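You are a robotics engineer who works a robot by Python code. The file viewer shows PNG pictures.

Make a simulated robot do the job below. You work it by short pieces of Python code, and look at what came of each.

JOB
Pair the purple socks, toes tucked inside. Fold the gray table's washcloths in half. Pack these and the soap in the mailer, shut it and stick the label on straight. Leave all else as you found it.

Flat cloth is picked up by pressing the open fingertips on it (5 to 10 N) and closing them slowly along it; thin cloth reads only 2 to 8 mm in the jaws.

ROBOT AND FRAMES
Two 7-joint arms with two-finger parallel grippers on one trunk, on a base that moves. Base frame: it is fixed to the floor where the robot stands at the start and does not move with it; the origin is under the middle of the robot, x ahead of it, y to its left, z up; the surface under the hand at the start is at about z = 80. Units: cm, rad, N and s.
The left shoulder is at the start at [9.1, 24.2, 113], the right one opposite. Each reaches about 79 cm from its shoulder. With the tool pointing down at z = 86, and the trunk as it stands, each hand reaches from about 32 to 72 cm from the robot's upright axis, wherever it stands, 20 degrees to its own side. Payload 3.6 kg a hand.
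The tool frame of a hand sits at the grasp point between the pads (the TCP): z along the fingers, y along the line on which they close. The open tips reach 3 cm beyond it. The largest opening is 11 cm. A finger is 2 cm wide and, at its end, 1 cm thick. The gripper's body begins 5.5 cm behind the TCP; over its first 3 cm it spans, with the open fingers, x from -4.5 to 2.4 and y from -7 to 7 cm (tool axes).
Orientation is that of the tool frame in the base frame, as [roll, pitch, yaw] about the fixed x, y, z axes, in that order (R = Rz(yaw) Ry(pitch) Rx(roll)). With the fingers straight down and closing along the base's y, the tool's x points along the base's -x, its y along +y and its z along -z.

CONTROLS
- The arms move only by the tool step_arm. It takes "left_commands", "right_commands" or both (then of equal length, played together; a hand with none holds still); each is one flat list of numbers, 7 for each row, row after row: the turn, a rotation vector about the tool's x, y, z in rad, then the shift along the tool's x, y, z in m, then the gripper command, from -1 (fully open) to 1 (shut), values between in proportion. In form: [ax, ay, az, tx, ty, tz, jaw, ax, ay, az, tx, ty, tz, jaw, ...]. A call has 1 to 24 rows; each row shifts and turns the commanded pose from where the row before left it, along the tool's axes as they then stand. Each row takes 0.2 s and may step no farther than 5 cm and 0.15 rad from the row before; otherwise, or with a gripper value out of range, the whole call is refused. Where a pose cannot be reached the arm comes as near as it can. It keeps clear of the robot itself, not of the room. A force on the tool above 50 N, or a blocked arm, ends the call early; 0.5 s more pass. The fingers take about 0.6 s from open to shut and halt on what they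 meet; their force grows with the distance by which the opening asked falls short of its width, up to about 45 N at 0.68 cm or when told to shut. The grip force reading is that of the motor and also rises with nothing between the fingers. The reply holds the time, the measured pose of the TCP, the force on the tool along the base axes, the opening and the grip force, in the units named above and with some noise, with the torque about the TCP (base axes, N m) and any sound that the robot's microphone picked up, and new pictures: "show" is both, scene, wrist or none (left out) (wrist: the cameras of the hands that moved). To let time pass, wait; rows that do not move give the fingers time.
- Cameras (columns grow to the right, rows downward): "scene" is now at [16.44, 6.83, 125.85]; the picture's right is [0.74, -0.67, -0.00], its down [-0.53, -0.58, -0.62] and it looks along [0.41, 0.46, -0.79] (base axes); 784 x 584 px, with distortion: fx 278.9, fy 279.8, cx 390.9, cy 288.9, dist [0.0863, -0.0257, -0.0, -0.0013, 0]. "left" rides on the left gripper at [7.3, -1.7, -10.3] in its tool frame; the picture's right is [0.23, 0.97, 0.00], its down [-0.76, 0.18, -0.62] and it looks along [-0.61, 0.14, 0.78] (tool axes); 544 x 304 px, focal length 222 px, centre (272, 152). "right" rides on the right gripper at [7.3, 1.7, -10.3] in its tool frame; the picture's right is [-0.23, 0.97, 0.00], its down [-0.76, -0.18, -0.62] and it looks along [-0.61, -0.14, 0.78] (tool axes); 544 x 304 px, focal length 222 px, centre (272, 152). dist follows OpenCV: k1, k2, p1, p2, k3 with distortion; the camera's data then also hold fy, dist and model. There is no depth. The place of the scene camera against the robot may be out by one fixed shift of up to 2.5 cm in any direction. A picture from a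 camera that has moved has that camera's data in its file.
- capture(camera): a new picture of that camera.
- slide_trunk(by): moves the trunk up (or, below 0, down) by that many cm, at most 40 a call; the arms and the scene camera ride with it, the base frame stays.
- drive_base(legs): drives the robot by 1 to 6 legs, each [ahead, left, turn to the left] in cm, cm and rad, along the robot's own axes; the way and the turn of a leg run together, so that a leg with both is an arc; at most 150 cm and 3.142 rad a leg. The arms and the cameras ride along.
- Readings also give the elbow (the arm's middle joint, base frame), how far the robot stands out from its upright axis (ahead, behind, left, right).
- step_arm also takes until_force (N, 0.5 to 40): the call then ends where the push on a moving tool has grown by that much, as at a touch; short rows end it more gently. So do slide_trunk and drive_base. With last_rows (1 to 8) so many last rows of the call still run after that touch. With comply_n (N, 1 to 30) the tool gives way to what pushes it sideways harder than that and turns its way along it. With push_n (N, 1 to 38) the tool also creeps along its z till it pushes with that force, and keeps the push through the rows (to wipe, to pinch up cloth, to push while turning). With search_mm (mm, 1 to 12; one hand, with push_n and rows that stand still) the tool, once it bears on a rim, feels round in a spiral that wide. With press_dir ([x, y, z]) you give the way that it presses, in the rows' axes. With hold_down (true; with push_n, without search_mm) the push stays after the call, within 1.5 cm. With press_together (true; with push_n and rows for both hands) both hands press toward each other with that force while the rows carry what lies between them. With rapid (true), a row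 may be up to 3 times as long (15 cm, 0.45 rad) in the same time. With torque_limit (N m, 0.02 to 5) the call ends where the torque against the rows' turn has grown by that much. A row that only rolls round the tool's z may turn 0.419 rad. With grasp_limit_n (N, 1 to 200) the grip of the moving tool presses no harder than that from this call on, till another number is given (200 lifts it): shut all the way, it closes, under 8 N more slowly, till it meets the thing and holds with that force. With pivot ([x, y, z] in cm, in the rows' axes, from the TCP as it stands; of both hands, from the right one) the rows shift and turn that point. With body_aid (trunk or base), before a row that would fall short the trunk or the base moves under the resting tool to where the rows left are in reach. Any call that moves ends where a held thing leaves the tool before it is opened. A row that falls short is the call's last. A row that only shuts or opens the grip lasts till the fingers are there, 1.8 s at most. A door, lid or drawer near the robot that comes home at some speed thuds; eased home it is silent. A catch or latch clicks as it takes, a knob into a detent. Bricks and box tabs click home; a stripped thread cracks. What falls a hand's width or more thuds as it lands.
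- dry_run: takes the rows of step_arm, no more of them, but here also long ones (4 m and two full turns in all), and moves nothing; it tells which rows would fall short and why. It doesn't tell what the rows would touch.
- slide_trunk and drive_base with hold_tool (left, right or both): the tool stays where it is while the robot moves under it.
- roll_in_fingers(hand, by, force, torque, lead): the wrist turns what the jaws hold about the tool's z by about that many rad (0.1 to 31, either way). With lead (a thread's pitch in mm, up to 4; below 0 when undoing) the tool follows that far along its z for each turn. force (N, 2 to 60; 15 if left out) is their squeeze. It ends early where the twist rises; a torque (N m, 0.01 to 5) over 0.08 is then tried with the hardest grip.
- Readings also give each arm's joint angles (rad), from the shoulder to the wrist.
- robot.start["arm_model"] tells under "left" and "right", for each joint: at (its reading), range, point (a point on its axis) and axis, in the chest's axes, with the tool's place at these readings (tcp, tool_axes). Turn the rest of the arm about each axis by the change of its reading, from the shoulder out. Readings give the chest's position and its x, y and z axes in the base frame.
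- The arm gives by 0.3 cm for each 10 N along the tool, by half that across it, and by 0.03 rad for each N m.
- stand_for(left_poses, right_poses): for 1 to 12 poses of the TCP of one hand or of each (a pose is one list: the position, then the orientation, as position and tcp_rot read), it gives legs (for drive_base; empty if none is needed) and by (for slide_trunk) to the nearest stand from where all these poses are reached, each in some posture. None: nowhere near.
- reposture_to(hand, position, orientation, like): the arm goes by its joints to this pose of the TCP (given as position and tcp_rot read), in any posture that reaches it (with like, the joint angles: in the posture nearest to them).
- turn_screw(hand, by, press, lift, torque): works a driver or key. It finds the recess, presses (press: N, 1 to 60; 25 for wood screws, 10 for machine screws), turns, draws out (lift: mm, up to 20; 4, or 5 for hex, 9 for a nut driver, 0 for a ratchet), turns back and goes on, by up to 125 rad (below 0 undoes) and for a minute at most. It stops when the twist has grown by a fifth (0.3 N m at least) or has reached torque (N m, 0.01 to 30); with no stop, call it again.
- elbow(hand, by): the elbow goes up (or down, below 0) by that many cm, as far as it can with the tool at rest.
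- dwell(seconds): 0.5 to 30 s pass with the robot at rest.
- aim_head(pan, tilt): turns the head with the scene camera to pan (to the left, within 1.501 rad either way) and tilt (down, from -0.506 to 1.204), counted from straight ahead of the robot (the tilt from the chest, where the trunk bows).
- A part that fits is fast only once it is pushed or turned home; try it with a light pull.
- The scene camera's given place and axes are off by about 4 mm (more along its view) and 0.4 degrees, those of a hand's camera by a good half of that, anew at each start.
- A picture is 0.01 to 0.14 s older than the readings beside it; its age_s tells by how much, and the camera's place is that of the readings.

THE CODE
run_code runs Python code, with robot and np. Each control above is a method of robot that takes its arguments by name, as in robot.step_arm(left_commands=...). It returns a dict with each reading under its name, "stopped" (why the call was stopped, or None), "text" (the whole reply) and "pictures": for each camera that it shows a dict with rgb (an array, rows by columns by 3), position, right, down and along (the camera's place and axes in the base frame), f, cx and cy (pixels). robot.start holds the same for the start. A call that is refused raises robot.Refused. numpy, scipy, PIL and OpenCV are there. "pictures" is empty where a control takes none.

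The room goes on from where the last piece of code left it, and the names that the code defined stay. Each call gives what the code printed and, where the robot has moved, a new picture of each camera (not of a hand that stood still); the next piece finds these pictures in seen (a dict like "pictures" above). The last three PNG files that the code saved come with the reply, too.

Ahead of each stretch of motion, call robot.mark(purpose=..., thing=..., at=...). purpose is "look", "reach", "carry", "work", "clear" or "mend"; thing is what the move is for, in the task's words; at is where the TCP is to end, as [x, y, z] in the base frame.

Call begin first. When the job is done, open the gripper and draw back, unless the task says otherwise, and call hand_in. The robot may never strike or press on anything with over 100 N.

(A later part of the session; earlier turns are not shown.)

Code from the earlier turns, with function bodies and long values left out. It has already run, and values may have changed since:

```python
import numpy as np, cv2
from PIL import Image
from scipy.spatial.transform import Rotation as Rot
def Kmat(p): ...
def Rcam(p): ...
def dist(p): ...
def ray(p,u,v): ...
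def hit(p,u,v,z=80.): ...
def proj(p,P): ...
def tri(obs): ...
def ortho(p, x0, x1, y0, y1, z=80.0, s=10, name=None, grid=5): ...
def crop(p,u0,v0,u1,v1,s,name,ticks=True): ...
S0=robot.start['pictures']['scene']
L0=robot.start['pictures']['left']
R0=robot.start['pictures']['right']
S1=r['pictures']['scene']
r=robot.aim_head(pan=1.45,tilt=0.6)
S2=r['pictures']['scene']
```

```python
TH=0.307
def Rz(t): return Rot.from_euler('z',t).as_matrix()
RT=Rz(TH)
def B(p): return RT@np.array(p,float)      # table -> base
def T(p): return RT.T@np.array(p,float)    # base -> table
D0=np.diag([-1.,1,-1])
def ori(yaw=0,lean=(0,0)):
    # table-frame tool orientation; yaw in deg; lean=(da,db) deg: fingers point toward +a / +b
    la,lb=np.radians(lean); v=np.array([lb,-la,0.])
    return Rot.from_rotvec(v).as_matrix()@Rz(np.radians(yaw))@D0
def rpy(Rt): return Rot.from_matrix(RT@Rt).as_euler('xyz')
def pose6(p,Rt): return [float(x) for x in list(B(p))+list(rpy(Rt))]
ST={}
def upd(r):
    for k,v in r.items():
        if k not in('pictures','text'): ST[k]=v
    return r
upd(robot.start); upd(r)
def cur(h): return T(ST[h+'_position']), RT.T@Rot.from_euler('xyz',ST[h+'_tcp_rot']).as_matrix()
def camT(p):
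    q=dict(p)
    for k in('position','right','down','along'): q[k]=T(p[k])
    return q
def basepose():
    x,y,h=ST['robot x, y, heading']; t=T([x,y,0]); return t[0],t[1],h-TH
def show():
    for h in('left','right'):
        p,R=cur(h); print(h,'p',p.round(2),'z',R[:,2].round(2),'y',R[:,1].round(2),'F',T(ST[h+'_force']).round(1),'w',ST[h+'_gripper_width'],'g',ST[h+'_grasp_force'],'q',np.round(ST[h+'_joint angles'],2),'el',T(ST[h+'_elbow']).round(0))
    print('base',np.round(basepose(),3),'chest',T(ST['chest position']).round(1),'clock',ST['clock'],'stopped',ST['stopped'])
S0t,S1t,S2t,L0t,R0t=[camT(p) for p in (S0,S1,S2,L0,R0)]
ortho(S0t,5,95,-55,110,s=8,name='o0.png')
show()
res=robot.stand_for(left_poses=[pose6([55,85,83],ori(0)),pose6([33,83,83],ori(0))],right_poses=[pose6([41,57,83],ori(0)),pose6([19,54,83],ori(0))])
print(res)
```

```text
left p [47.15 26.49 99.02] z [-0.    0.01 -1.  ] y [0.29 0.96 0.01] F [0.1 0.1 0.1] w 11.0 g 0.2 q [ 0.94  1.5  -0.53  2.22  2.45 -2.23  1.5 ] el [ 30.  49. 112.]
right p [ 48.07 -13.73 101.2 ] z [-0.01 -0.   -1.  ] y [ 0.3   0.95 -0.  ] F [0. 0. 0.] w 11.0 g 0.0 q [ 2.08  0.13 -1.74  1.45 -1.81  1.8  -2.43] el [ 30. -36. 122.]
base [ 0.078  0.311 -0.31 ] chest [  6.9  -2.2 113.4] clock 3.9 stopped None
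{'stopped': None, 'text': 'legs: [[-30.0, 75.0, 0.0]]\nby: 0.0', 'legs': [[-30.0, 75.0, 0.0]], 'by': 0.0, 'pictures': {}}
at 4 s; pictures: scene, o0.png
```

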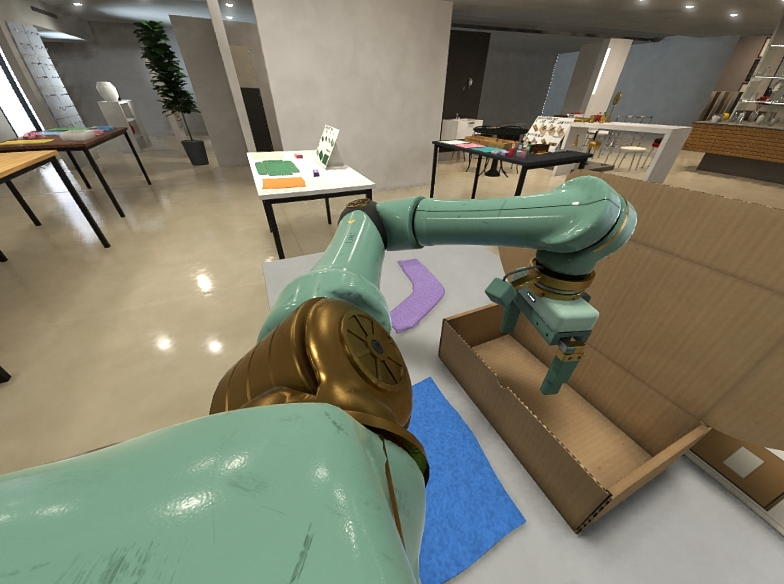

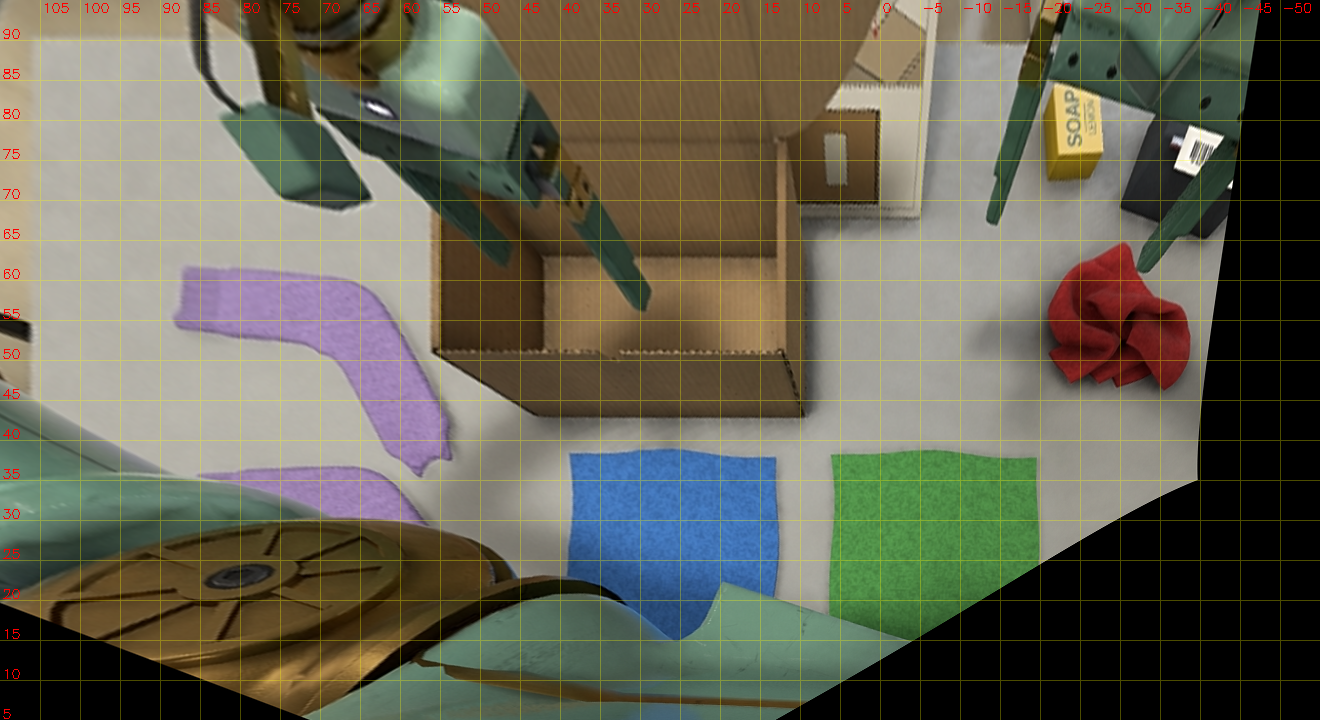

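```python
AM=robot.start['arm_model']
def chest():
    A=np.array(ST['chest axes'],float).T  # columns = axes in base
    return T(ST['chest position']), RT.T@A
def fk(h,q,ch=None,full=False):
    m=AM[h]; R=np.eye(3); t=np.zeros(3); pts=[];axs=[]
    for i in range(7):
        ax=np.array(m['axis'][i]); ax=ax/np.linalg.norm(ax); p=np.array(m['point'][i])
        pts.append(R@p+t); axs.append(R@ax)
        Ri=Rot.from_rotvec(ax*(q[i]-m['at'][i])).as_matrix()
        t=R@(p-Ri@p)+t; R=R@Ri
    p=R@np.array(m['tcp'])+t; Rt=R@np.array(m['tool_axes']).T
    cp,cR=ch if ch is not None else chest()
    if full: return cp+cR@p,cR@Rt,np.array([cp+cR@x for x in pts]),np.array([cR@x for x in axs])
    return cp+cR@p,cR@Rt
def ik(h,p,R,q0,ch=None,it=120):
    q=np.array(q0,float); rg=np.array(AM[h]['range']); lo=rg[:,0]+.04; hi=rg[:,1]-.04
    for k in range(it):
        P,Rr,pts,axs=fk(h,q,ch,True)
        e=np.r_[(np.array(p)-P)/30,Rot.from_matrix(R@Rr.T).as_rotvec()]
        if np.linalg.norm(e)<1e-4: break
        J=np.array([np.r_[np.cross(a,P-x)/30,a] for a,x in zip(axs,pts)]).T
        dq=J.T@np.linalg.solve(J@J.T+1e-3*np.eye(6),e)
        act=((q<=lo+1e-6)&(dq<0))|((q>=hi-1e-6)&(dq>0))
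        if act.any():
            J[:,act]=0; dq=J.T@np.linalg.solve(J@J.T+1e-3*np.eye(6),e)
        n=np.abs(dq).max()
        q=np.clip(q+dq*min(1,.25/max(n,1e-9)),lo,hi)
    P,Rr=fk(h,q,ch)
    return q,np.linalg.norm(P-p),np.linalg.norm(Rot.from_matrix(R@Rr.T).as_rotvec())
for h in('left','right'):
    print(h,fk(h,ST[h+'_joint angles'])[0],cur(h)[0])
def tips(h,pose=None,w=None):
    p,R=pose if pose is not None else cur(h); w=ST[h+'_gripper_width'] if w is None else w
    return np.array([p+R@np.array([x,s*(w/2+d),3]) for s in(-1,1) for x,d in((-1,0),(1,0),(1,1),(-1,1))])
def mark_pts(p,pts,box,s,name):
    u0,v0,u1,v1=box
    c=cv2.resize(p['rgb'][v0:v1,u0:u1],None,fx=s,fy=s,interpolation=cv2.INTER_CUBIC)
    for u,v in proj(p,pts):
        cv2.circle(c,(int((u-u0+.5)*s),int((v-v0+.5)*s)),3,(255,0,0),-1)
    if name: Image.fromarray(c).save(name)
    return c
a=mark_pts(S0t,tips('left'),(300,170,420,270),5,None)
b=mark_pts(S2t,tips('left'),(480,305,600,405),5,None)
c=mark_pts(S1t,tips('right'),(250,210,370,310),5,None)
d=mark_pts(S0t,tips('right'),(570,265,750,415),10/3,None)
Image.fromarray(np.vstack([np.hstack([a,b]),np.hstack([c,d[:500,:600]])])).save('a.png')
mark_pts(L0t,tips('left'),(0,0,544,304),2,'b.png');
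mark_pts(R0t,tips('right'),(0,0,544,304),2,'c.png');
```

```text
left [47.07925803 26.45431917 99.05042791] [47.14976087 26.48987826 99.02      ]
right [ 47.97245808 -13.70464662 101.27527851] [ 48.068794   -13.72827533 101.2       ]
at 4 s; pictures: a.png, b.png, c.png
```

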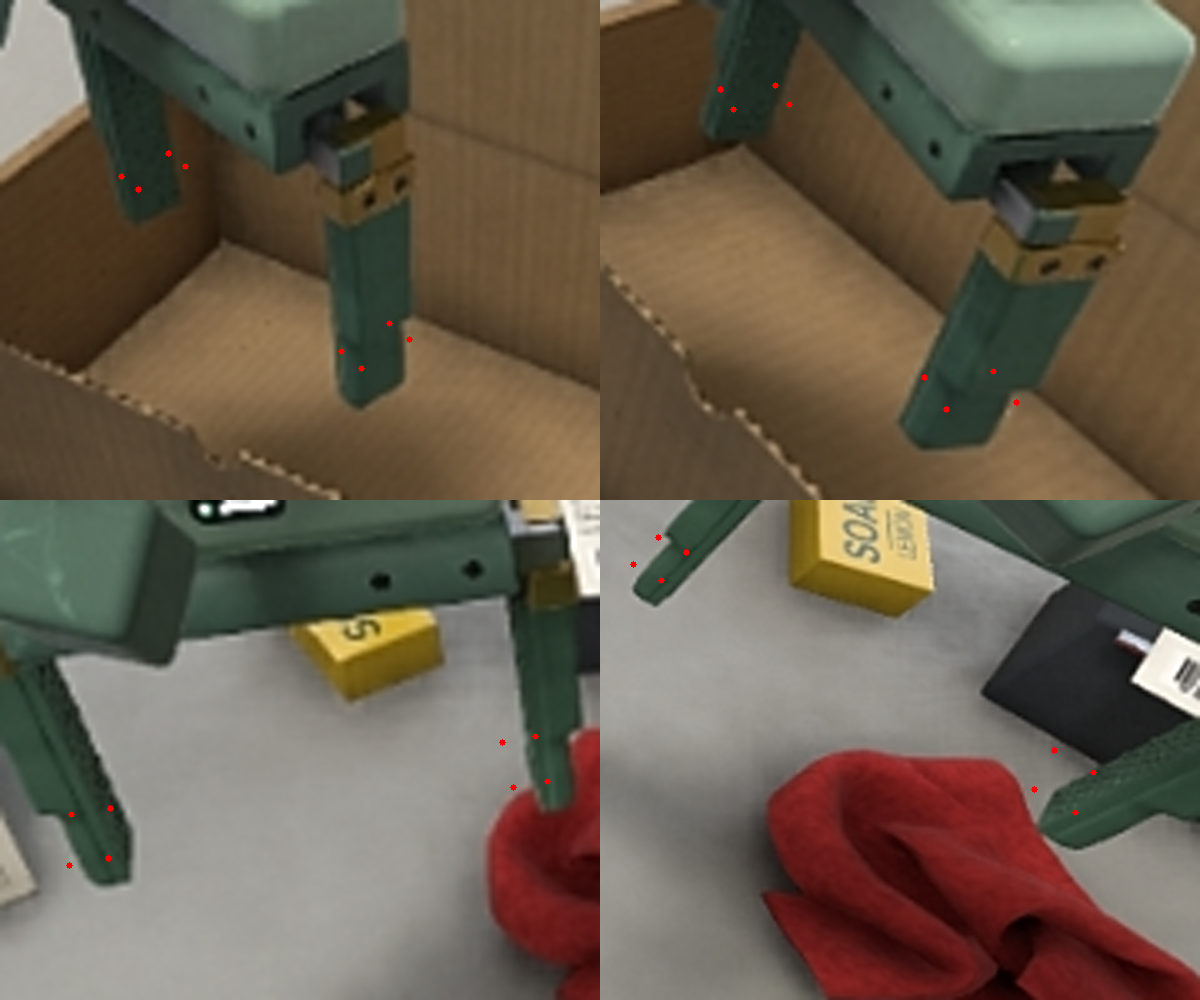

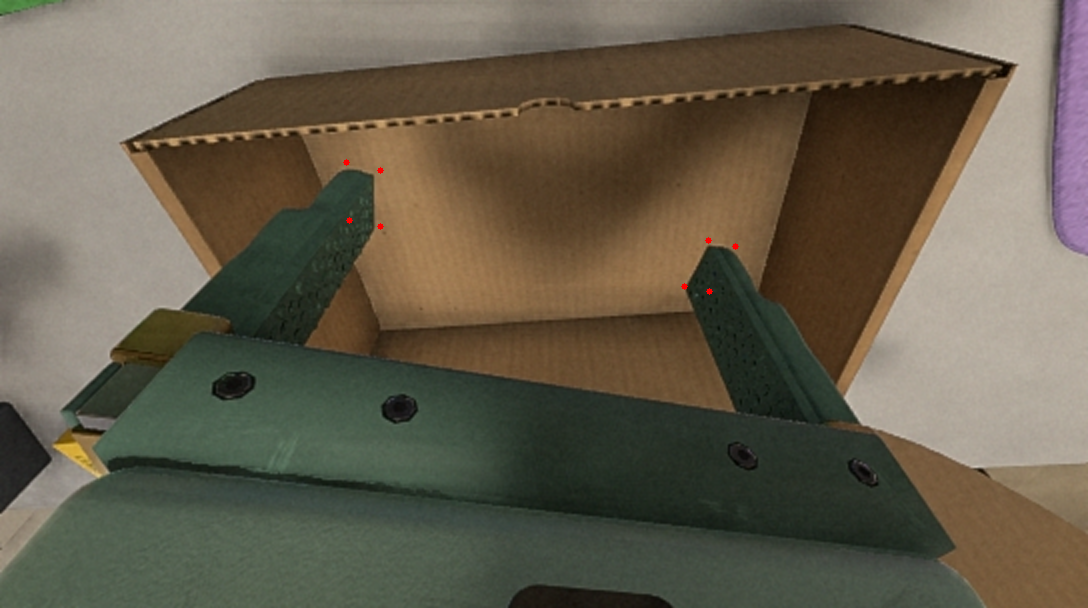

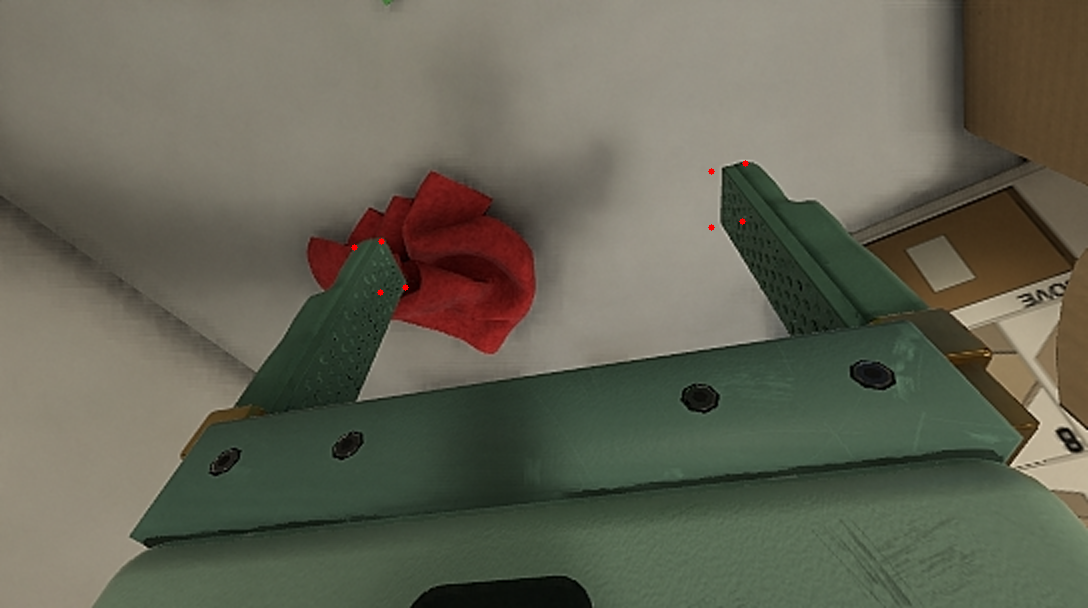

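```python
from scipy.optimize import least_squares
tl,tr=tips('left'),tips('right')
def near(p,pts,uv):
    return pts[np.argmin(np.linalg.norm(proj(p,pts)-uv,axis=1))]
obs=[]
def add(p,pts,u0,v0,s,ox,oy,prs):
    for a,b in prs:
        f=lambda c:np.array([u0+(c[0]-ox)/s-.5,v0+(c[1]-oy)/s-.5])
        obs.append((p,near(p,pts,f(a)),f(b)))
add(S0t,tl,300,170,5,0,0,[((361,368),(360,408)),((409,339),(403,381)),((342,351),(339,392)),((138,189),(135,222)),((185,166),(179,201))])
add(S2t,tl,480,305,5,600,0,[((946,409),(921,449)),((1016,402),(990,443)),((924,377),(901,422)),((733,109),(716,140)),((789,104),(765,135))])
add(S1t,tr,250,210,5,0,500,[((69,865),(88,884)),((108,858),(130,880)),((513,787),(538,808)),((547,781),(570,807))])
add(S0t,tr,570,265,10/3,600,500,[((633,564),(634,595)),((661,580),(658,605)),((1034,789),(1040,830)),((1075,812),(1077,849))])
def sh(p,d,mode):
    q=dict(p); q['position']=p['position']+(RT.T@d if mode==0 else Rcam(p).T@d); return q
for mode in(0,1):
    f=lambda d:np.concatenate([proj(sh(p,d,mode),X)[0]-uv for p,X,uv in obs])
    s=least_squares(f,np.zeros(3)); print(mode,s.x.round(2),np.sqrt((s.fun**2).mean()),s.fun.round(1))
    d=s.x
    print('box FR top',tri([(sh(S0t,d,mode),428.5,296),(sh(S1t,d,mode),149.5,410.5),(sh(S2t,d,mode),610,494),(L0t,61,71.5)]))
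    print('box FL top',tri([(sh(S0t,d,mode),271,225),(sh(S2t,d,mode),442.5,319.5),(L0t,508,32.5)]))
    print('box FR bot',tri([(sh(S0t,d,mode),424,333),(sh(S1t,d,mode),199.5,436),(sh(S2t,d,mode),577,533),(L0t,131,39)]))
    print('box FL bot',tri([(sh(S0t,d,mode),288,266),(sh(S2t,d,mode),439,355),(L0t,424,12)]))
    print('red',tri([(sh(S0t,d,mode),638,413.5),(sh(S1t,d,mode),380.5,316),(R0t,215.5,85)]))
    print('red2',tri([(sh(S0t,d,mode),618,382.5),(sh(S1t,d,mode),361,308.5),(R0t,245.5,99.5)]))
    print('red3',tri([(sh(S0t,d,mode),740,468.5),(sh(S1t,d,mode),431,295),(R0t,155,118.5)]))
```

```text
0 [0.77 0.62 0.55] 1.1748168636620393 [-0.7 -1.   0.4 -1.5 -0.6 -1.1 -0.4 -0.3  0.3 -0.8  1.2 -0.9  1.6 -1.1
  0.8 -2.   0.2 -1.   1.6 -0.9  2.4  2.3  1.8  1.7  0.6  1.6  1.1  0.6
 -0.6 -0.1  0.6  1.8 -1.2 -0.7 -0.1  0.8]
box FR top (array([44.25049462, 10.04533771, 91.38780511]), [0.08471817175138664, 0.13611797252047758, 0.25542024823229836, 0.25865800570792685])
box FL top (array([44.28079275, 44.05912591, 90.869356  ]), [0.2732254005909614, 0.24369393924084787, 0.26098615080355536])
box FR bot (array([44.31754999,  9.82958414, 79.8770725 ]), [0.09283161127691733, 0.033638246542936415, 0.20957918327026812, 0.136163838926513])
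box FL bot (array([44.18373226, 43.79598671, 79.96865851]), [0.20887627060108577, 0.13834032559870668, 0.177689495639669])
red (array([ 47.91557961, -23.25981719,  81.00010567]), [0.07983577088736041, 0.25739842997259693, 0.22694480704485795])
red2 (array([ 52.14860262, -21.01236881,  80.24499809]), [0.151353704274478, 0.2973565221994544, 0.14946231229737195])
red3 (array([ 47.6319219 , -35.86874947,  79.85820134]), [0.0912204344062212, 0.3060307664861619, 0.22691748009479448])
1 [-0.04 -1.03 -0.25] 2.571118017229887 [ 0.7 -1.1  1.7 -1.6  0.8 -1.2  1.2 -0.1  1.8 -0.5  4.5 -1.   4.7 -1.1
  4.1 -1.9  3.2 -0.4  4.5 -0.3 -2.6  4.  -3.1  3.4 -4.4  3.3 -4.   2.2
 -1.3 -0.7 -0.2  1.  -3.8 -2.5 -2.8 -1.1]
box FR top (array([44.24647107,  9.96799662, 91.09768635]), [0.24931972707155206, 0.4010740724717422, 0.48569965546757693, 0.4069702565804795])
box FL top (array([44.47530321, 45.06889307, 90.11894079]), [0.364010623705313, 0.32508574600822304, 0.05578244472099837])
box FR bot (array([44.30844502,  9.73254387, 79.39203754]), [0.1383580529731837, 0.27815867871549177, 0.4593858984494889, 0.3094880270290564])
box FL bot (array([44.19265224, 44.45302484, 79.32544673]), [0.1000870425948828, 0.19230549338330116, 0.10260036140393547])
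red (array([ 48.19924734, -23.94885313,  80.13884232]), [0.060042179337504664, 0.5877825987885673, 0.529949365178985])
red2 (array([ 52.57026758, -21.65534301,  79.32458704]), [0.16895779664921282, 0.6227481820924683, 0.457964283461605])
red3 (array([ 47.96185782, -36.98796484,  78.8459648 ]), [0.1933236886756565, 0.5870329456635969, 0.48403990945020325])
at 4 s; pictures: none, as the robot has not moved
```

```python
DSH=np.array([0.77,0.62,0.55]); ZT=79.9
def cam(p,name='scene',heading=None):
    q=camT(p)
    if 'dist' in p:
        h=ST['robot x, y, heading'][2] if heading is None else heading
        q['position']=q['position']+RT.T@Rz(h)@DSH
    return q
S0t,S1t,S2t=[cam(p,heading=0) for p in (S0,S1,S2)]
def chest_at(a,b,hd=0,dz=0):
    R=Rz(hd); return np.array([a,b,0])+R@np.array([7.25,-0.3,113.36+dz]), R@Rot.from_euler('y',0.2012).as_matrix()
ql,qr=ST['left_joint angles'],ST['right_joint angles']
for st in[(-10,66),(-12,66)]:
    ch=chest_at(*st); print(st)
    for h,q,L in(('left',ql,[([58,85,83],0),([58,85,95],0),([33,84,83],0),([33,84,95],0),([33,66,85],0)]),('right',qr,[([42,58,83],-61),([42,58,95],-61),([19,54,83],-61),([19,54,83],29),([33,68,86],-30)])):
        for p,y in L:
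            q,e1,e2=ik(h,p,ori(y),q,ch); print(h,p,y,q.round(2),round(e1,2),round(e2,2),fk(h,q,ch,True)[2][3].round(0))
```

```text
(-10, 66)
left [58, 85, 83] 0 [ 1.44  0.01 -0.55  0.36  1.12 -1.88  0.78] 0.0 0.0 [ 29.  89. 105.]
left [58, 85, 95] 0 [ 1.52  0.03 -0.4   0.6   1.32 -2.39  1.11] 0.0 0.0 [ 30.  90. 108.]
left [33, 84, 83] 0 [ 0.79  0.57 -0.73  2.05  2.03 -2.69  2.12] 0.0 0.0 [ 16. 105.  91.]
left [33, 84, 95] 0 [ 1.29  0.71 -0.96  2.12  2.49 -2.64  2.36] 0.0 0.0 [ 22. 108. 103.]
left [33, 66, 85] 0 [ 1.05  0.13 -1.06  1.78  2.02 -2.68  2.43] 0.0 0.0 [24. 91. 94.]
right [42, 58, 83] -61 [ 1.7   0.36 -1.82  1.54 -2.09  1.54 -1.33] 0.0 0.0 [ 29.  33. 110.]
right [42, 58, 95] -61 [ 1.93  0.39 -1.75  1.6  -1.97  1.74 -1.42] 0.0 0.0 [ 29.  32. 117.]
right [19, 54, 83] -61 [ 1.66  0.57 -1.95  2.45 -2.47  1.64 -0.63] 0.0 0.0 [ 27.  27. 109.]
right [19, 54, 83] 29 [ 1.95  0.43 -2.22  2.45 -2.29  1.28 -1.94] 0.0 0.0 [ 28.  31. 116.]
right [33, 68, 86] -30 [ 1.84  0.12 -1.9   1.71 -1.98  1.48 -1.46] 0.0 0.0 [ 30.  41. 114.]
(-12, 66)
left [58, 85, 83] 0 [ 1.41  0.01 -0.44  0.42  1.01 -1.9   0.78] 1.62 0.03 [ 27.  89. 104.]
left [58, 85, 95] 0 [ 1.76 -0.06 -0.39  0.07  1.02 -1.97  0.74] 0.84 0.02 [ 28.  87. 115.]
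left [33, 84, 83] 0 [ 1.46 -0.15 -0.27  0.07  0.91 -2.05  0.86] 15.92 0.34 [ 27.  85. 106.]
left [33, 84, 95] 0 [ 1.73 -0.16 -0.09  0.07  1.11 -2.55  1.19] 17.4 0.35 [ 28.  85. 115.]
left [33, 66, 85] 0 [ 1.55 -0.36 -1.75  0.07  2.42 -1.96  1.08] 13.3 0.28 [ 24.  76. 106.]
right [42, 58, 83] -61 [ 1.69  0.32 -1.81  1.44 -2.06  1.54 -1.4 ] 0.0 0.0 [ 27.  34. 110.]
right [42, 58, 95] -61 [ 1.92  0.35 -1.76  1.51 -1.95  1.74 -1.49] 0.0 0.0 [ 27.  33. 117.]
right [19, 54, 83] -61 [ 1.67  0.59 -1.94  2.39 -2.42  1.61 -0.7 ] 0.0 0.0 [ 24.  27. 109.]
right [19, 54, 83] 29 [ 1.94  0.46 -2.2   2.39 -2.24  1.28 -2.04] 0.0 0.0 [ 26.  30. 116.]
right [33, 68, 86] -30 [ 1.83  0.11 -1.89  1.64 -1.96  1.49 -1.54] 0.0 0.0 [ 28.  41. 114.]
at 4 s; pictures: none, as the robot has not moved
```

```python
def legs_to(*targets):
    a,b,h=basepose(); out=[]
    for ta,tb,th in targets:
        d=Rz(-h)[:2,:2]@np.array([ta-a,tb-b]); t=th-h
        V=np.eye(2) if abs(t)<1e-4 else np.array([[np.sin(t),-(1-np.cos(t))],[1-np.cos(t),np.sin(t)]])/t
        u=np.linalg.solve(V,d); out.append([float(u[0]),float(u[1]),float(t)]); a,b,h=ta,tb,th
    return out
def mk(purpose,thing,at): robot.mark(purpose=purpose,thing=thing,at=[round(float(x),1) for x in B(at)])
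lg=legs_to((-9,22,0),(-9,66,0)); print(lg)
mk('reach','the purple socks',[41,67,101])
r=upd(robot.drive_base(legs=lg)); show()
r=upd(robot.aim_head(pan=0.05,tilt=0.98)); S3=cam(r['pictures']['scene']); print(S3['position'])
ortho(S3,5,75,30,110,z=ZT,s=14,name='o0.png');
```

```text
[[-12.366607986751974, 20.107912774348378, 0.31], [0.0, 44.0, 0.0]]
left p [ 26.43 105.41  99.02] z [-0.01  0.   -1.  ] y [-0.02  1.    0.  ] F [-0.2  0.1  0. ] w 11.0 g 0.0 q [ 0.94  1.5  -0.53  2.21  2.45 -2.23  1.5 ] el [  3. 121. 112.]
right p [ 39.94  67.53 101.22] z [-0.01 -0.01 -1.  ] y [-0.02  1.   -0.01] F [ 0.5  0.2 -0.1] w 11.0 g 0.1 q [ 2.08  0.13 -1.74  1.45 -1.81  1.8  -2.43] el [ 30.  41. 122.]
base [-1.0180e+01  6.5541e+01  1.2000e-02] chest [ -2.7  65.5 113.4] clock 8.8 stopped None
[  9.64312945  66.66291005 125.73      ]
at 11 s; pictures: scene, right, left, o0.png
```

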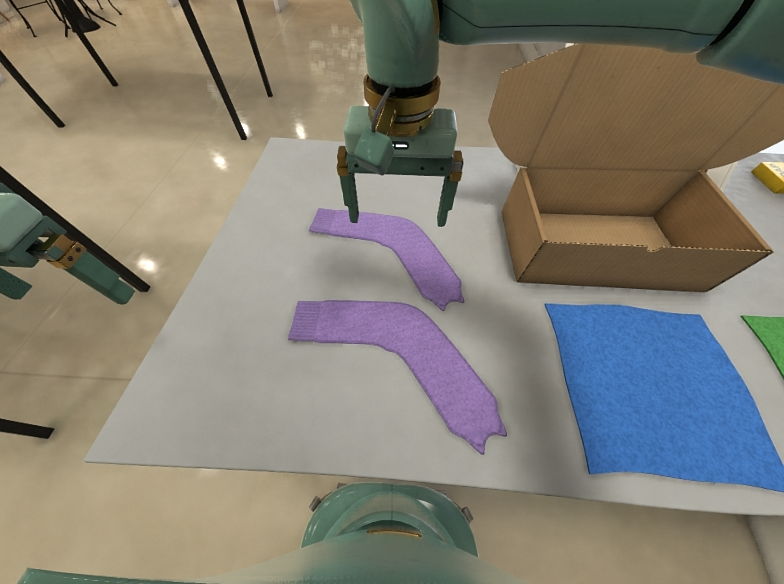

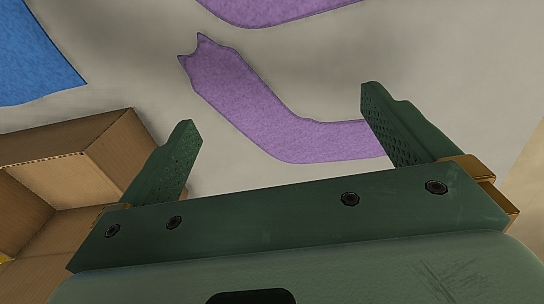

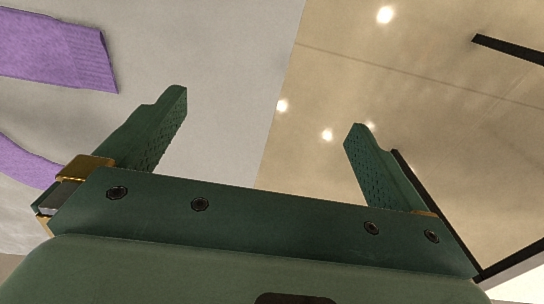

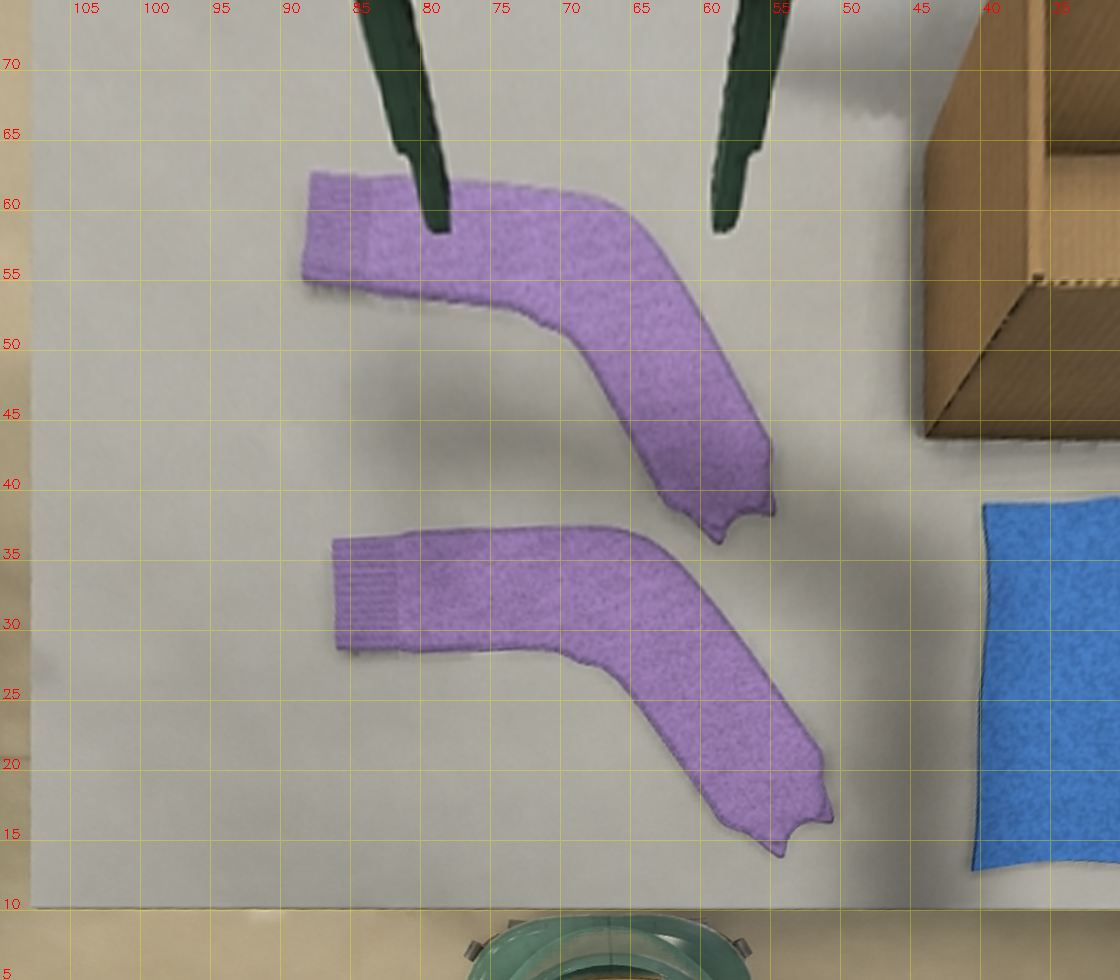

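```python
L3=cam(seen['left']); R3=cam(seen['right'])
crop(L3,0,0,160,120,8,'a.png')
crop(R3,160,10,400,180,5,'b.png')
def outline(p,color,x0,x1,y0,y1,z=None,s=10):
    im=ortho(p,x0,x1,y0,y1,z=ZT+.3 if z is None else z,s=s,grid=0)
    hsv=cv2.cvtColor(im,cv2.COLOR_RGB2HSV); H,S_,V=[hsv[...,i].astype(int) for i in range(3)]
    m={'purple':(H>120)&(H<165)&(S_>40),'blue':(H>98)&(H<118)&(S_>100),'green':(H>45)&(H<68)&(S_>100)}[color].astype(np.uint8)
    m=cv2.morphologyEx(m,cv2.MORPH_OPEN,np.ones((3,3),np.uint8))
    cs,_=cv2.findContours(m,cv2.RETR_EXTERNAL,cv2.CHAIN_APPROX_NONE)
    out=[]
    for c in sorted(cs,key=cv2.contourArea,reverse=True):
        if cv2.contourArea(c)<10*s*s: continue
        f=lambda c:np.stack([x1-(c[:,0,1]+.5)/s,y1-(c[:,0,0]+.5)/s],1)
        out.append(dict(area=cv2.contourArea(c)/s/s,poly=f(cv2.approxPolyDP(c,.4*s,True)),full=f(c)))
    return out
for o in outline(S3,'purple',5,75,30,110): print(round(o['area']),o['poly'].round(1).tolist())
print('R'); 
for o in outline(R3,'purple',5,75,30,110): print(round(o['area']),o['poly'].round(1).tolist())
print('L'); 
for o in outline(L3,'purple',5,75,30,110): print(round(o['area']),o['poly'].round(1).tolist())
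crop(S3,280,190,520,465,4,'c.png')
```

```text
348 [[36.2, 86.0], [28.6, 85.6], [28.6, 71.0], [27.4, 67.2], [25.0, 64.8], [16.2, 58.4], [13.8, 54.2], [16.0, 53.2], [16.4, 50.6], [21.2, 51.4], [31.8, 59.2], [36.2, 63.6], [37.0, 65.8], [37.2, 70.0]]
338 [[62.2, 87.4], [54.8, 88.0], [52.6, 72.8], [49.8, 68.6], [38.8, 62.4], [36.2, 59.0], [38.2, 57.0], [38.2, 54.8], [43.2, 55.0], [54.2, 61.2], [59.2, 65.0], [60.6, 68.2], [61.4, 78.0], [58.8, 77.8], [58.0, 78.6], [59.0, 79.8], [62.0, 80.8]]
R
290 [[61.4, 83.4], [53.2, 79.6], [52.2, 72.4], [49.8, 68.6], [38.8, 62.2], [36.0, 58.6], [38.0, 57.2], [38.2, 54.6], [43.2, 55.0], [53.8, 61.0], [58.8, 65.0], [60.4, 69.2]]
33 [[36.8, 77.8], [32.8, 60.0], [35.2, 62.0], [36.8, 64.8]]
L
101 [[37.6, 71.6], [36.6, 86.0], [29.0, 85.4], [29.0, 75.2]]
75 [[60.8, 69.4], [58.4, 71.6], [55.8, 72.6], [53.2, 74.4], [51.6, 70.0], [48.2, 67.2], [57.4, 63.4], [60.4, 67.0]]
at 11 s; pictures: a.png, b.png, c.png
```

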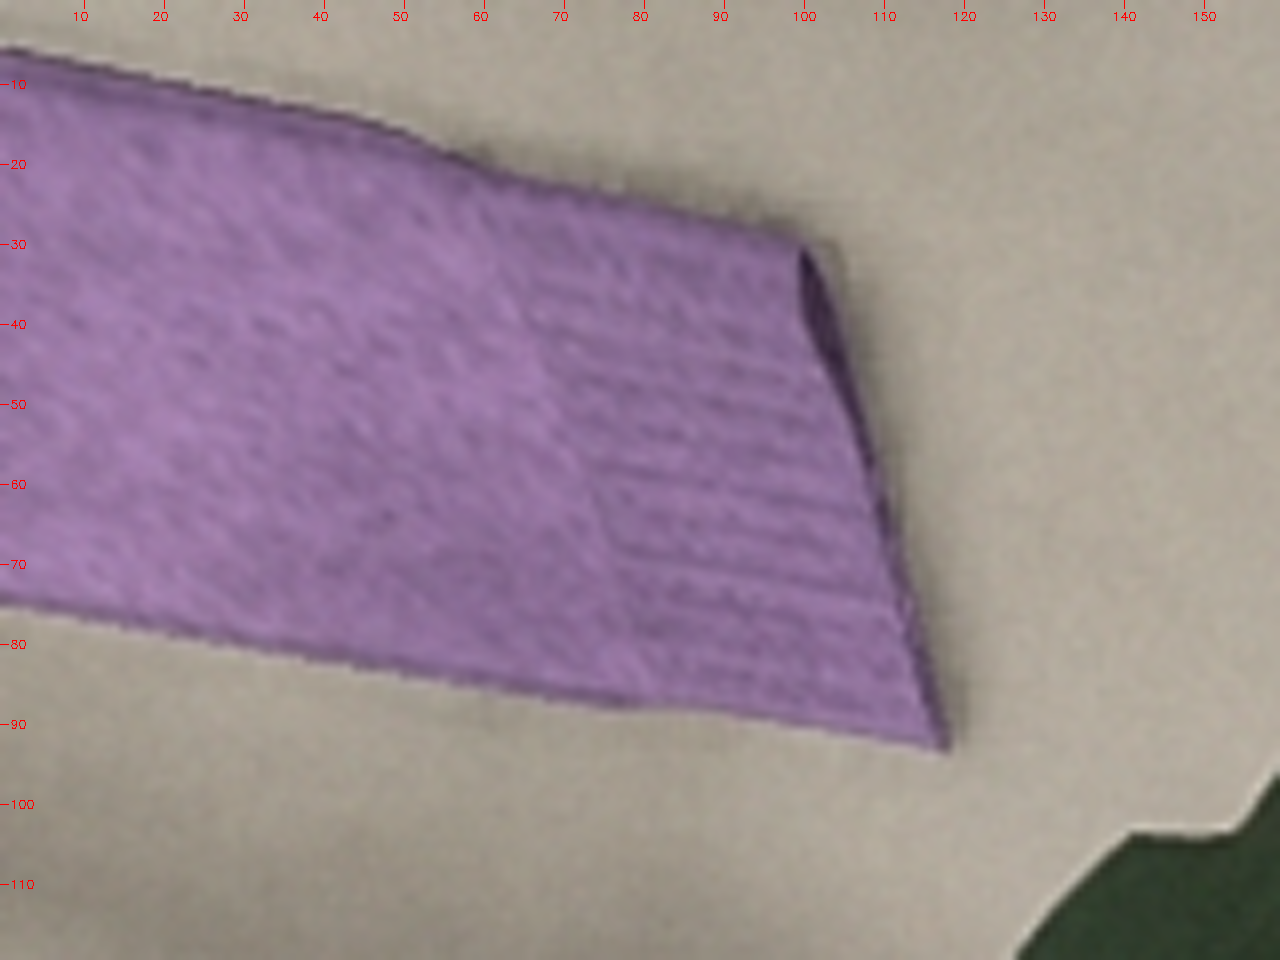

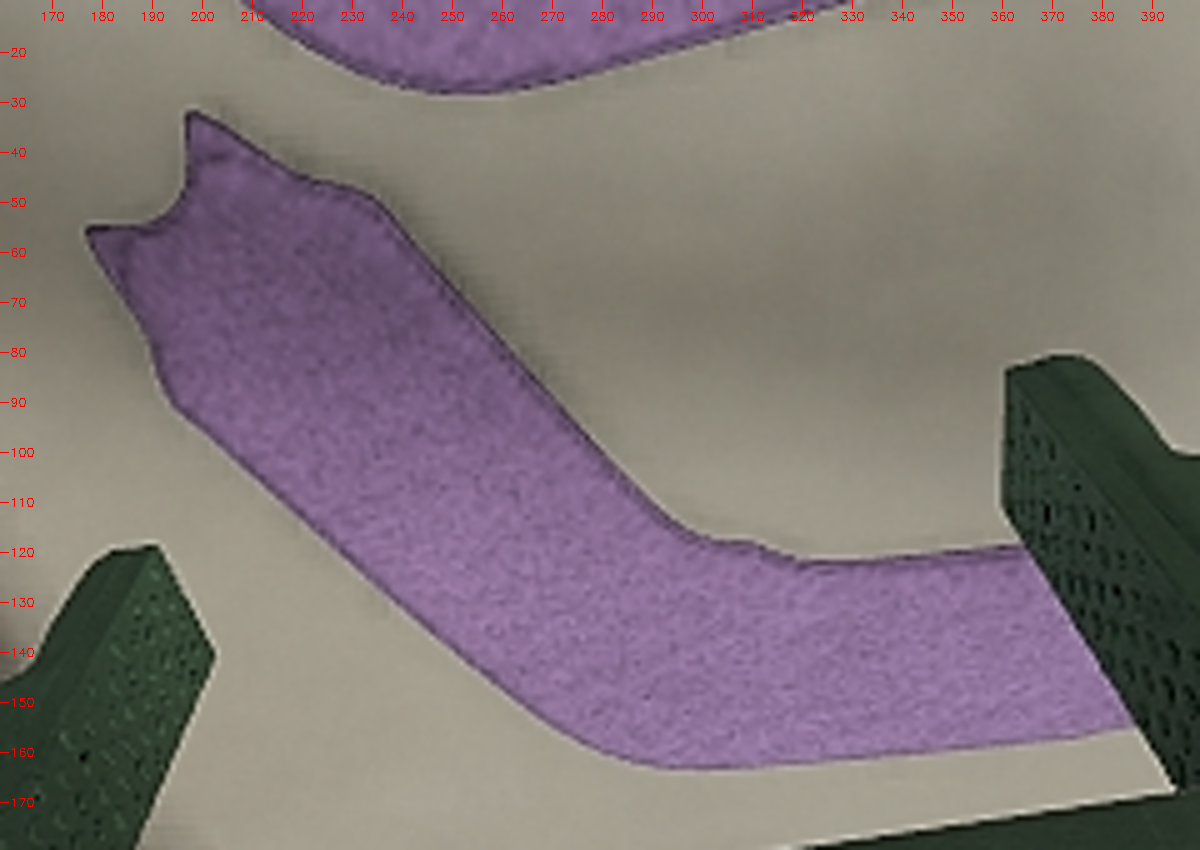

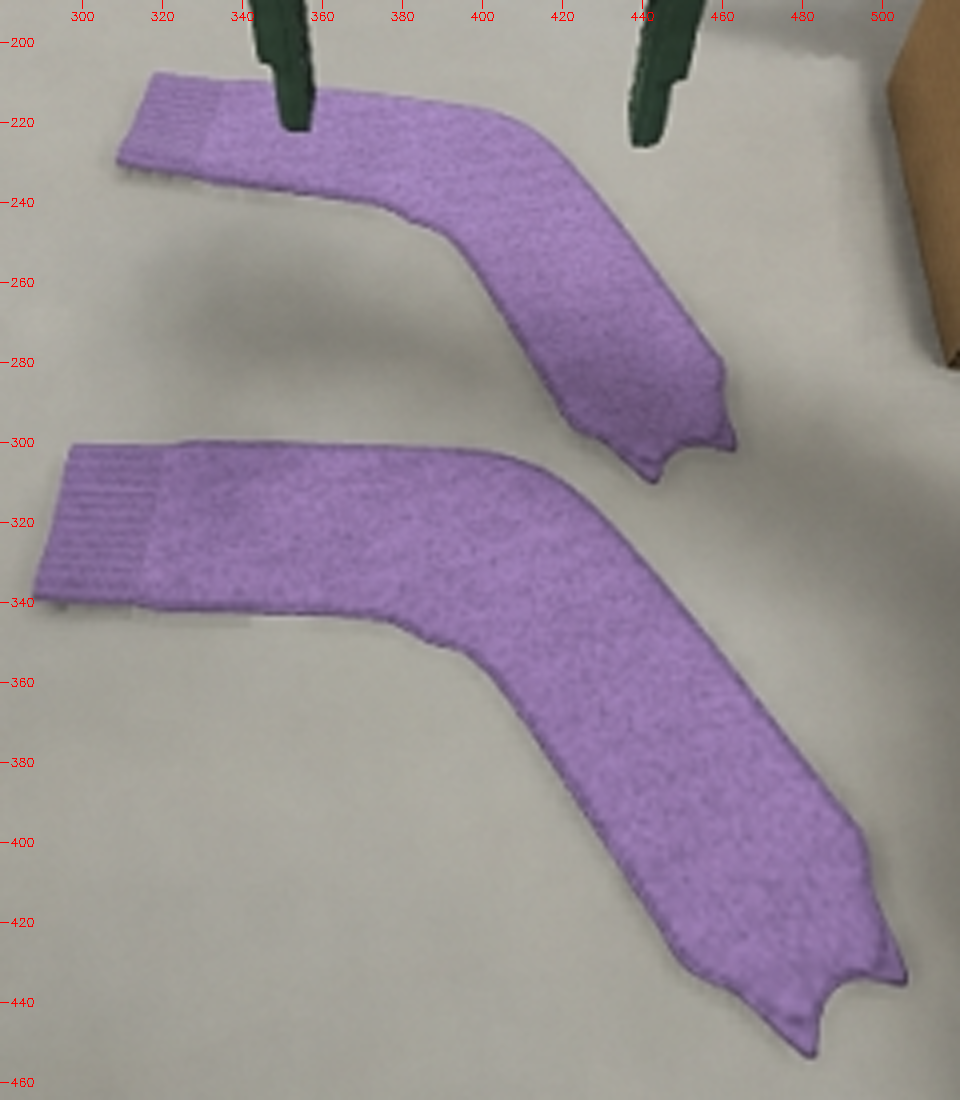

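```python
from scipy.interpolate import PchipInterpolator
from scipy.spatial.transform import Slerp
def jaw(w): return float(np.clip(1-2*w/11.,-1,1))
WC={'left':11.,'right':11.}
def TCP(tip,R): return np.array(tip,float)-3*R[:,2]
def sample(h,wps,ts,tk,start=None):
    p0,R0=cur(h) if start is None else start
    P=[p0];Rs=[R0];W=[WC[h]]
    for w in wps:
        P.append(np.array(w[0],float) if w[0] is not None else P[-1])
        Rs.append(w[1] if len(w)>1 and w[1] is not None else Rs[-1])
        W.append(w[2] if len(w)>2 and w[2] is not None else W[-1])
    pp=PchipInterpolator(tk,np.array(P))(ts)
    RR=Slerp(tk,Rot.from_matrix(np.array(Rs)))(np.clip(ts,0,1)).as_matrix()
    ww=np.interp(ts,tk,W)
    return [(p0,R0,W[0])]+list(zip(pp,RR,ww))
def torows(seq):
    out=[]
    for (p0,R0,_),(p1,R1,w) in zip(seq[:-1],seq[1:]):
        out+=list(Rot.from_matrix(R0.T@R1).as_rotvec())+list(R0.T@(p1-p0)/100)+[jaw(w)]
    return [float(x) for x in out]
def plan(L=None,R=None,v=4.,om=.13,n=None,ease=.5,hold=0):
    hs={h:w for h,w in(('left',L),('right',R)) if w}
    K=len(next(iter(hs.values()))); seg=np.full(K,.3)
    for h,wps in hs.items():
        assert len(wps)==K
        p,Rr=cur(h)
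        for i,w in enumerate(wps):
            p1=np.array(w[0],float) if w[0] is not None else p; R1=w[1] if len(w)>1 and w[1] is not None else Rr
            seg[i]=max(seg[i],np.linalg.norm(p1-p)/v,Rot.from_matrix(Rr.T@R1).magnitude()/om); p,Rr=p1,R1
    tk=np.r_[0,np.cumsum(seg)]/seg.sum(); N=n or max(1,int(np.ceil(seg.sum())))
    while True:
        u=np.arange(1,N+1)/N; ts=(1-ease)*u+ease*(3*u*u-2*u**3); ts[-1]=1
        sq={h:sample(h,w,ts,tk) for h,w in hs.items()}
        ok=all(np.linalg.norm(b[0]-a[0])<min(4.9,v*1.3) and Rot.from_matrix(a[1].T@b[1]).magnitude()<.148 for s in sq.values() for a,b in zip(s[:-1],s[1:]))
        if ok: break
        N+=1
    for s in sq.values(): s+= [s[-1]]*hold
    return sq
def dry(sq):
    r=robot.dry_run(**{h+'_commands':torows(s) for h,s in sq.items()}); print('dry:',len(next(iter(sq.values())))-1,'rows;',r['text']); return r
PIC={}
def run(sq,quiet=False,**kw):
    N=len(next(iter(sq.values())))-1; k=int(np.ceil(N/24)); cuts=np.linspace(0,N,k+1).round().astype(int)
    for i,j in zip(cuts[:-1],cuts[1:]):
        r=upd(robot.step_arm(**{h+'_commands':torows(s[i:j+1]) for h,s in sq.items()},**kw))
        for h,s in sq.items(): WC[h]=float(s[j][2])
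        if r['stopped']: break
    for c,p in r['pictures'].items(): PIC[c]=cam(p)
    if not quiet:
        for h,s in sq.items():
            p,R=cur(h); print(' ',h,'tip',(p+3*R[:,2]).round(2),'err',(p-s[-1][0]).round(2),round(Rot.from_matrix(R.T@s[-1][1]).magnitude(),3),'F',T(ST[h+'_force']).round(1),'w',ST[h+'_gripper_width'],'g',ST[h+'_grasp_force'],'el',T(ST[h+'_elbow']).round(0))
        print('  rows',N,'t',ST['clock'],'stopped',r['stopped'],[l for l in r['text'].split('\n') if not any(l.startswith(k) for k in('clock','left_','right_','trunk travel','robot x','stands','chest','head pan'))])
    return r
def W(tip,R,w=None): return (TCP(tip,R),R,w)
def snap(c='scene'):
    r=robot.capture(camera=c); PIC[c]=cam(r['pictures'][c]); return PIC[c]
RL=ori(-6.3); RR_=ori(-60.6)
gl=np.array([57.9,84.6,ZT]); gr=np.array([41.0,59.05,ZT]); Z=np.array([0,0,1.])
sq=plan(L=[W(gl+[-6,3,10],RL,4),W(gl+1.2*Z,RL,4)],R=[W(gr+[0,1,9],RR_,4),W(gr+1.2*Z,RR_,4)])
dry(sq)
sq2=plan(L=[W(gl,RL),W(gl+[-8,0,13],RL),W([32.3,80.5,93],ori(0)),W([32.3,80.5,81],ori(0))],R=[W(gr,RR_),W(gr+[-8,0,13],RR_),W([20,56,93],ori(-54)),W([20,56,81],ori(-54))],v=6,om=.3,n=24,ease=0)
dry(sq2)
```

```text
dry: 13 rows; every row is in reach
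Traceback (most recent call last):
  File "code11", line 64, in <module>
    dry(sq2)
    ~~~^^^^^
  File "code11", line 42, in dry
    r=robot.dry_run(**{h+'_commands':torows(s) for h,s in sq.items()}); print('dry:',len(next(iter(sq.values())))-1,'rows;',r['text']); return r
Refused: commands must be a list of 7 to 168 entries
at 11 s; pictures: scene
```

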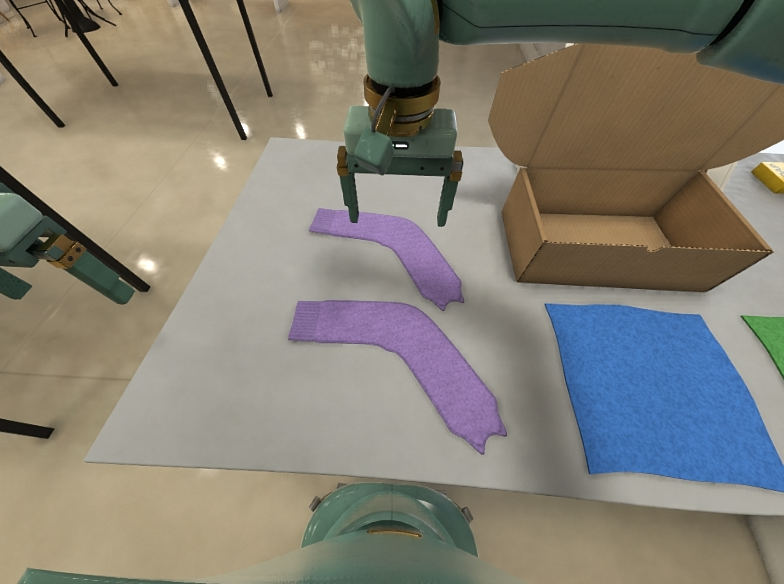

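```python
def drywp(L=None,R=None):
    sq={}
    for h,wps in(('left',L),('right',R)):
        if not wps: continue
        p,Rr=cur(h); s=[(p,Rr,WC[h])]
        for w in wps: s.append((np.array(w[0],float),w[1],s[-1][2] if w[2] is None else w[2]))
        sq[h]=s
    return dry(sq)
drywp(L=[W(gl+[-6,3,10],RL,4),W(gl-.3*Z,RL),W(gl+[-8,0,13],RL),W([32.3,80.5,93],ori(0)),W([32.3,82,80],ori(0))],R=[W(gr+[0,1,9],RR_,4),W(gr,RR_),W(gr+[-8,0,13],RR_),W([20,56,93],ori(-54)),W([17.5,54,80],ori(-54))]);
```

```text
dry: 5 rows; every row is in reach
at 11 s; pictures: scene
```

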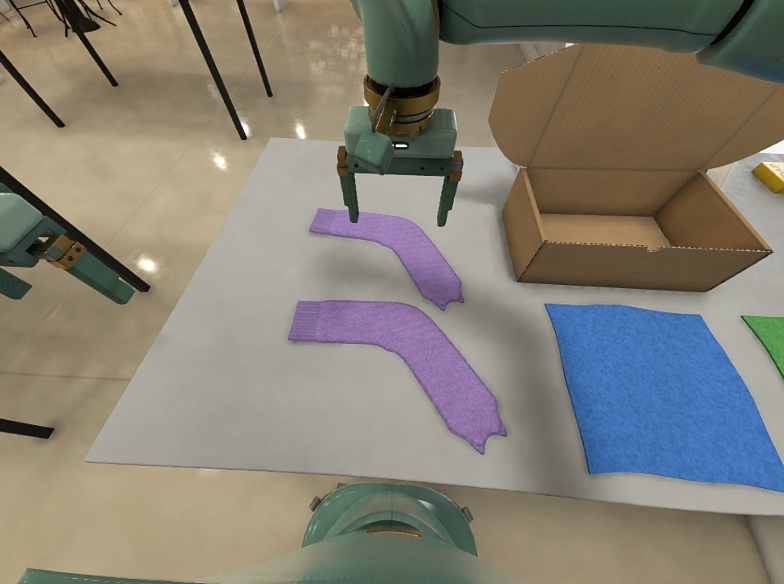

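```python
mk('reach','the far purple sock',gl+4.2*Z)
r=run(sq)
```

```text
left tip [57.95 84.6  81.19] err [0.06 0.   0.09] 0.003 F [ 0.1 -0.  -0.1] w 3.9 g 0.1 el [ 29.  89. 106.]
  right tip [40.93 59.02 81.13] err [-0.08 -0.03  0.03] 0.003 F [0.4 0.1 0. ] w 3.9 g 0.1 el [ 30.  33. 111.]
  rows 13 t 13.9 stopped None ["left joints allow a turn about the tool's z of: [3.665, -2.443]", "right joints allow a turn about the tool's z of: [4.712, -1.745]"]
at 14 s; pictures: scene, right, left
```

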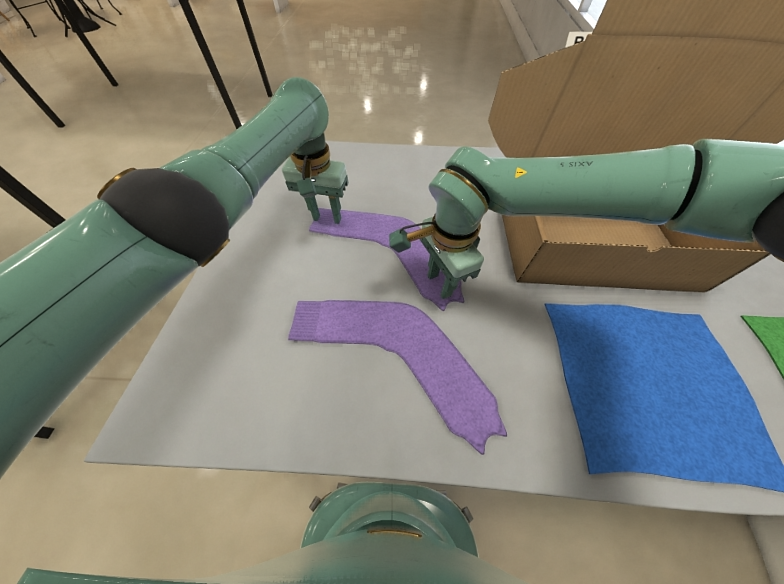

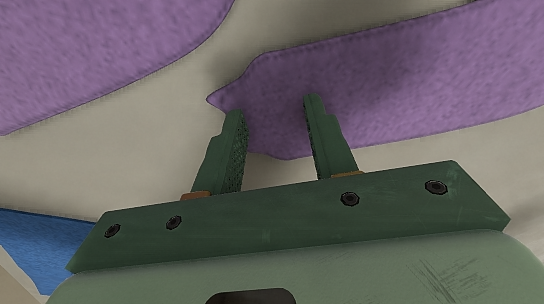

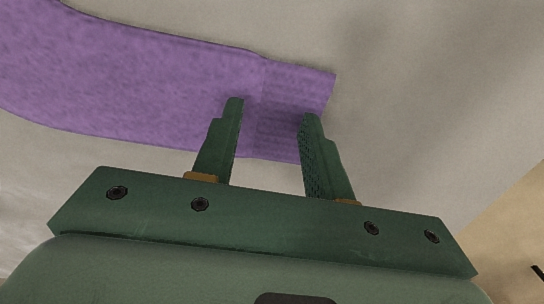

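```python
def pinch(hs,down=.5,shift=None,nstill=4,nclose=8,push=7,wend=0.,**kw):
    sq={}
    for h in hs:
        p,R=cur(h); w=WC[h]; s=[(p,R,w)]; p1=p+down*R[:,2]
        s+=[(p1,R,w)]*(1+nstill); d=np.zeros(3) if not shift or h not in shift else np.array(shift[h],float)
        for i in range(1,nclose+1): s.append((p1+d*i/nclose,R,w+(wend-w)*i/nclose))
        s+=[s[-1]]*2; sq[h]=s
    return run(sq,push_n=push,**kw)
mk('reach','the far purple sock',gl+3*Z)
r=pinch(['left','right'],down=.6,shift={'left':-1.0*RL[:,1],'right':1.0*RR_[:,1]})
```

```text
left tip [57.88 83.75 80.17] err [ 0.01  0.15 -0.42] 0.011 F [-0.3  1.8  7.1] w 0.44 g 14.2 el [ 29.  88. 106.]
  right tip [41.72 59.52 79.86] err [-0.09 -0.   -0.67] 0.008 F [-0.6 -1.4  7.7] w 0.49 g 7.5 el [ 30.  34. 110.]
  rows 15 t 17.1 stopped None ["left joints allow a turn about the tool's z of: [3.665, -2.443]", "right joints allow a turn about the tool's z of: [4.712, -1.745]"]
at 17 s; pictures: scene, right, left
```

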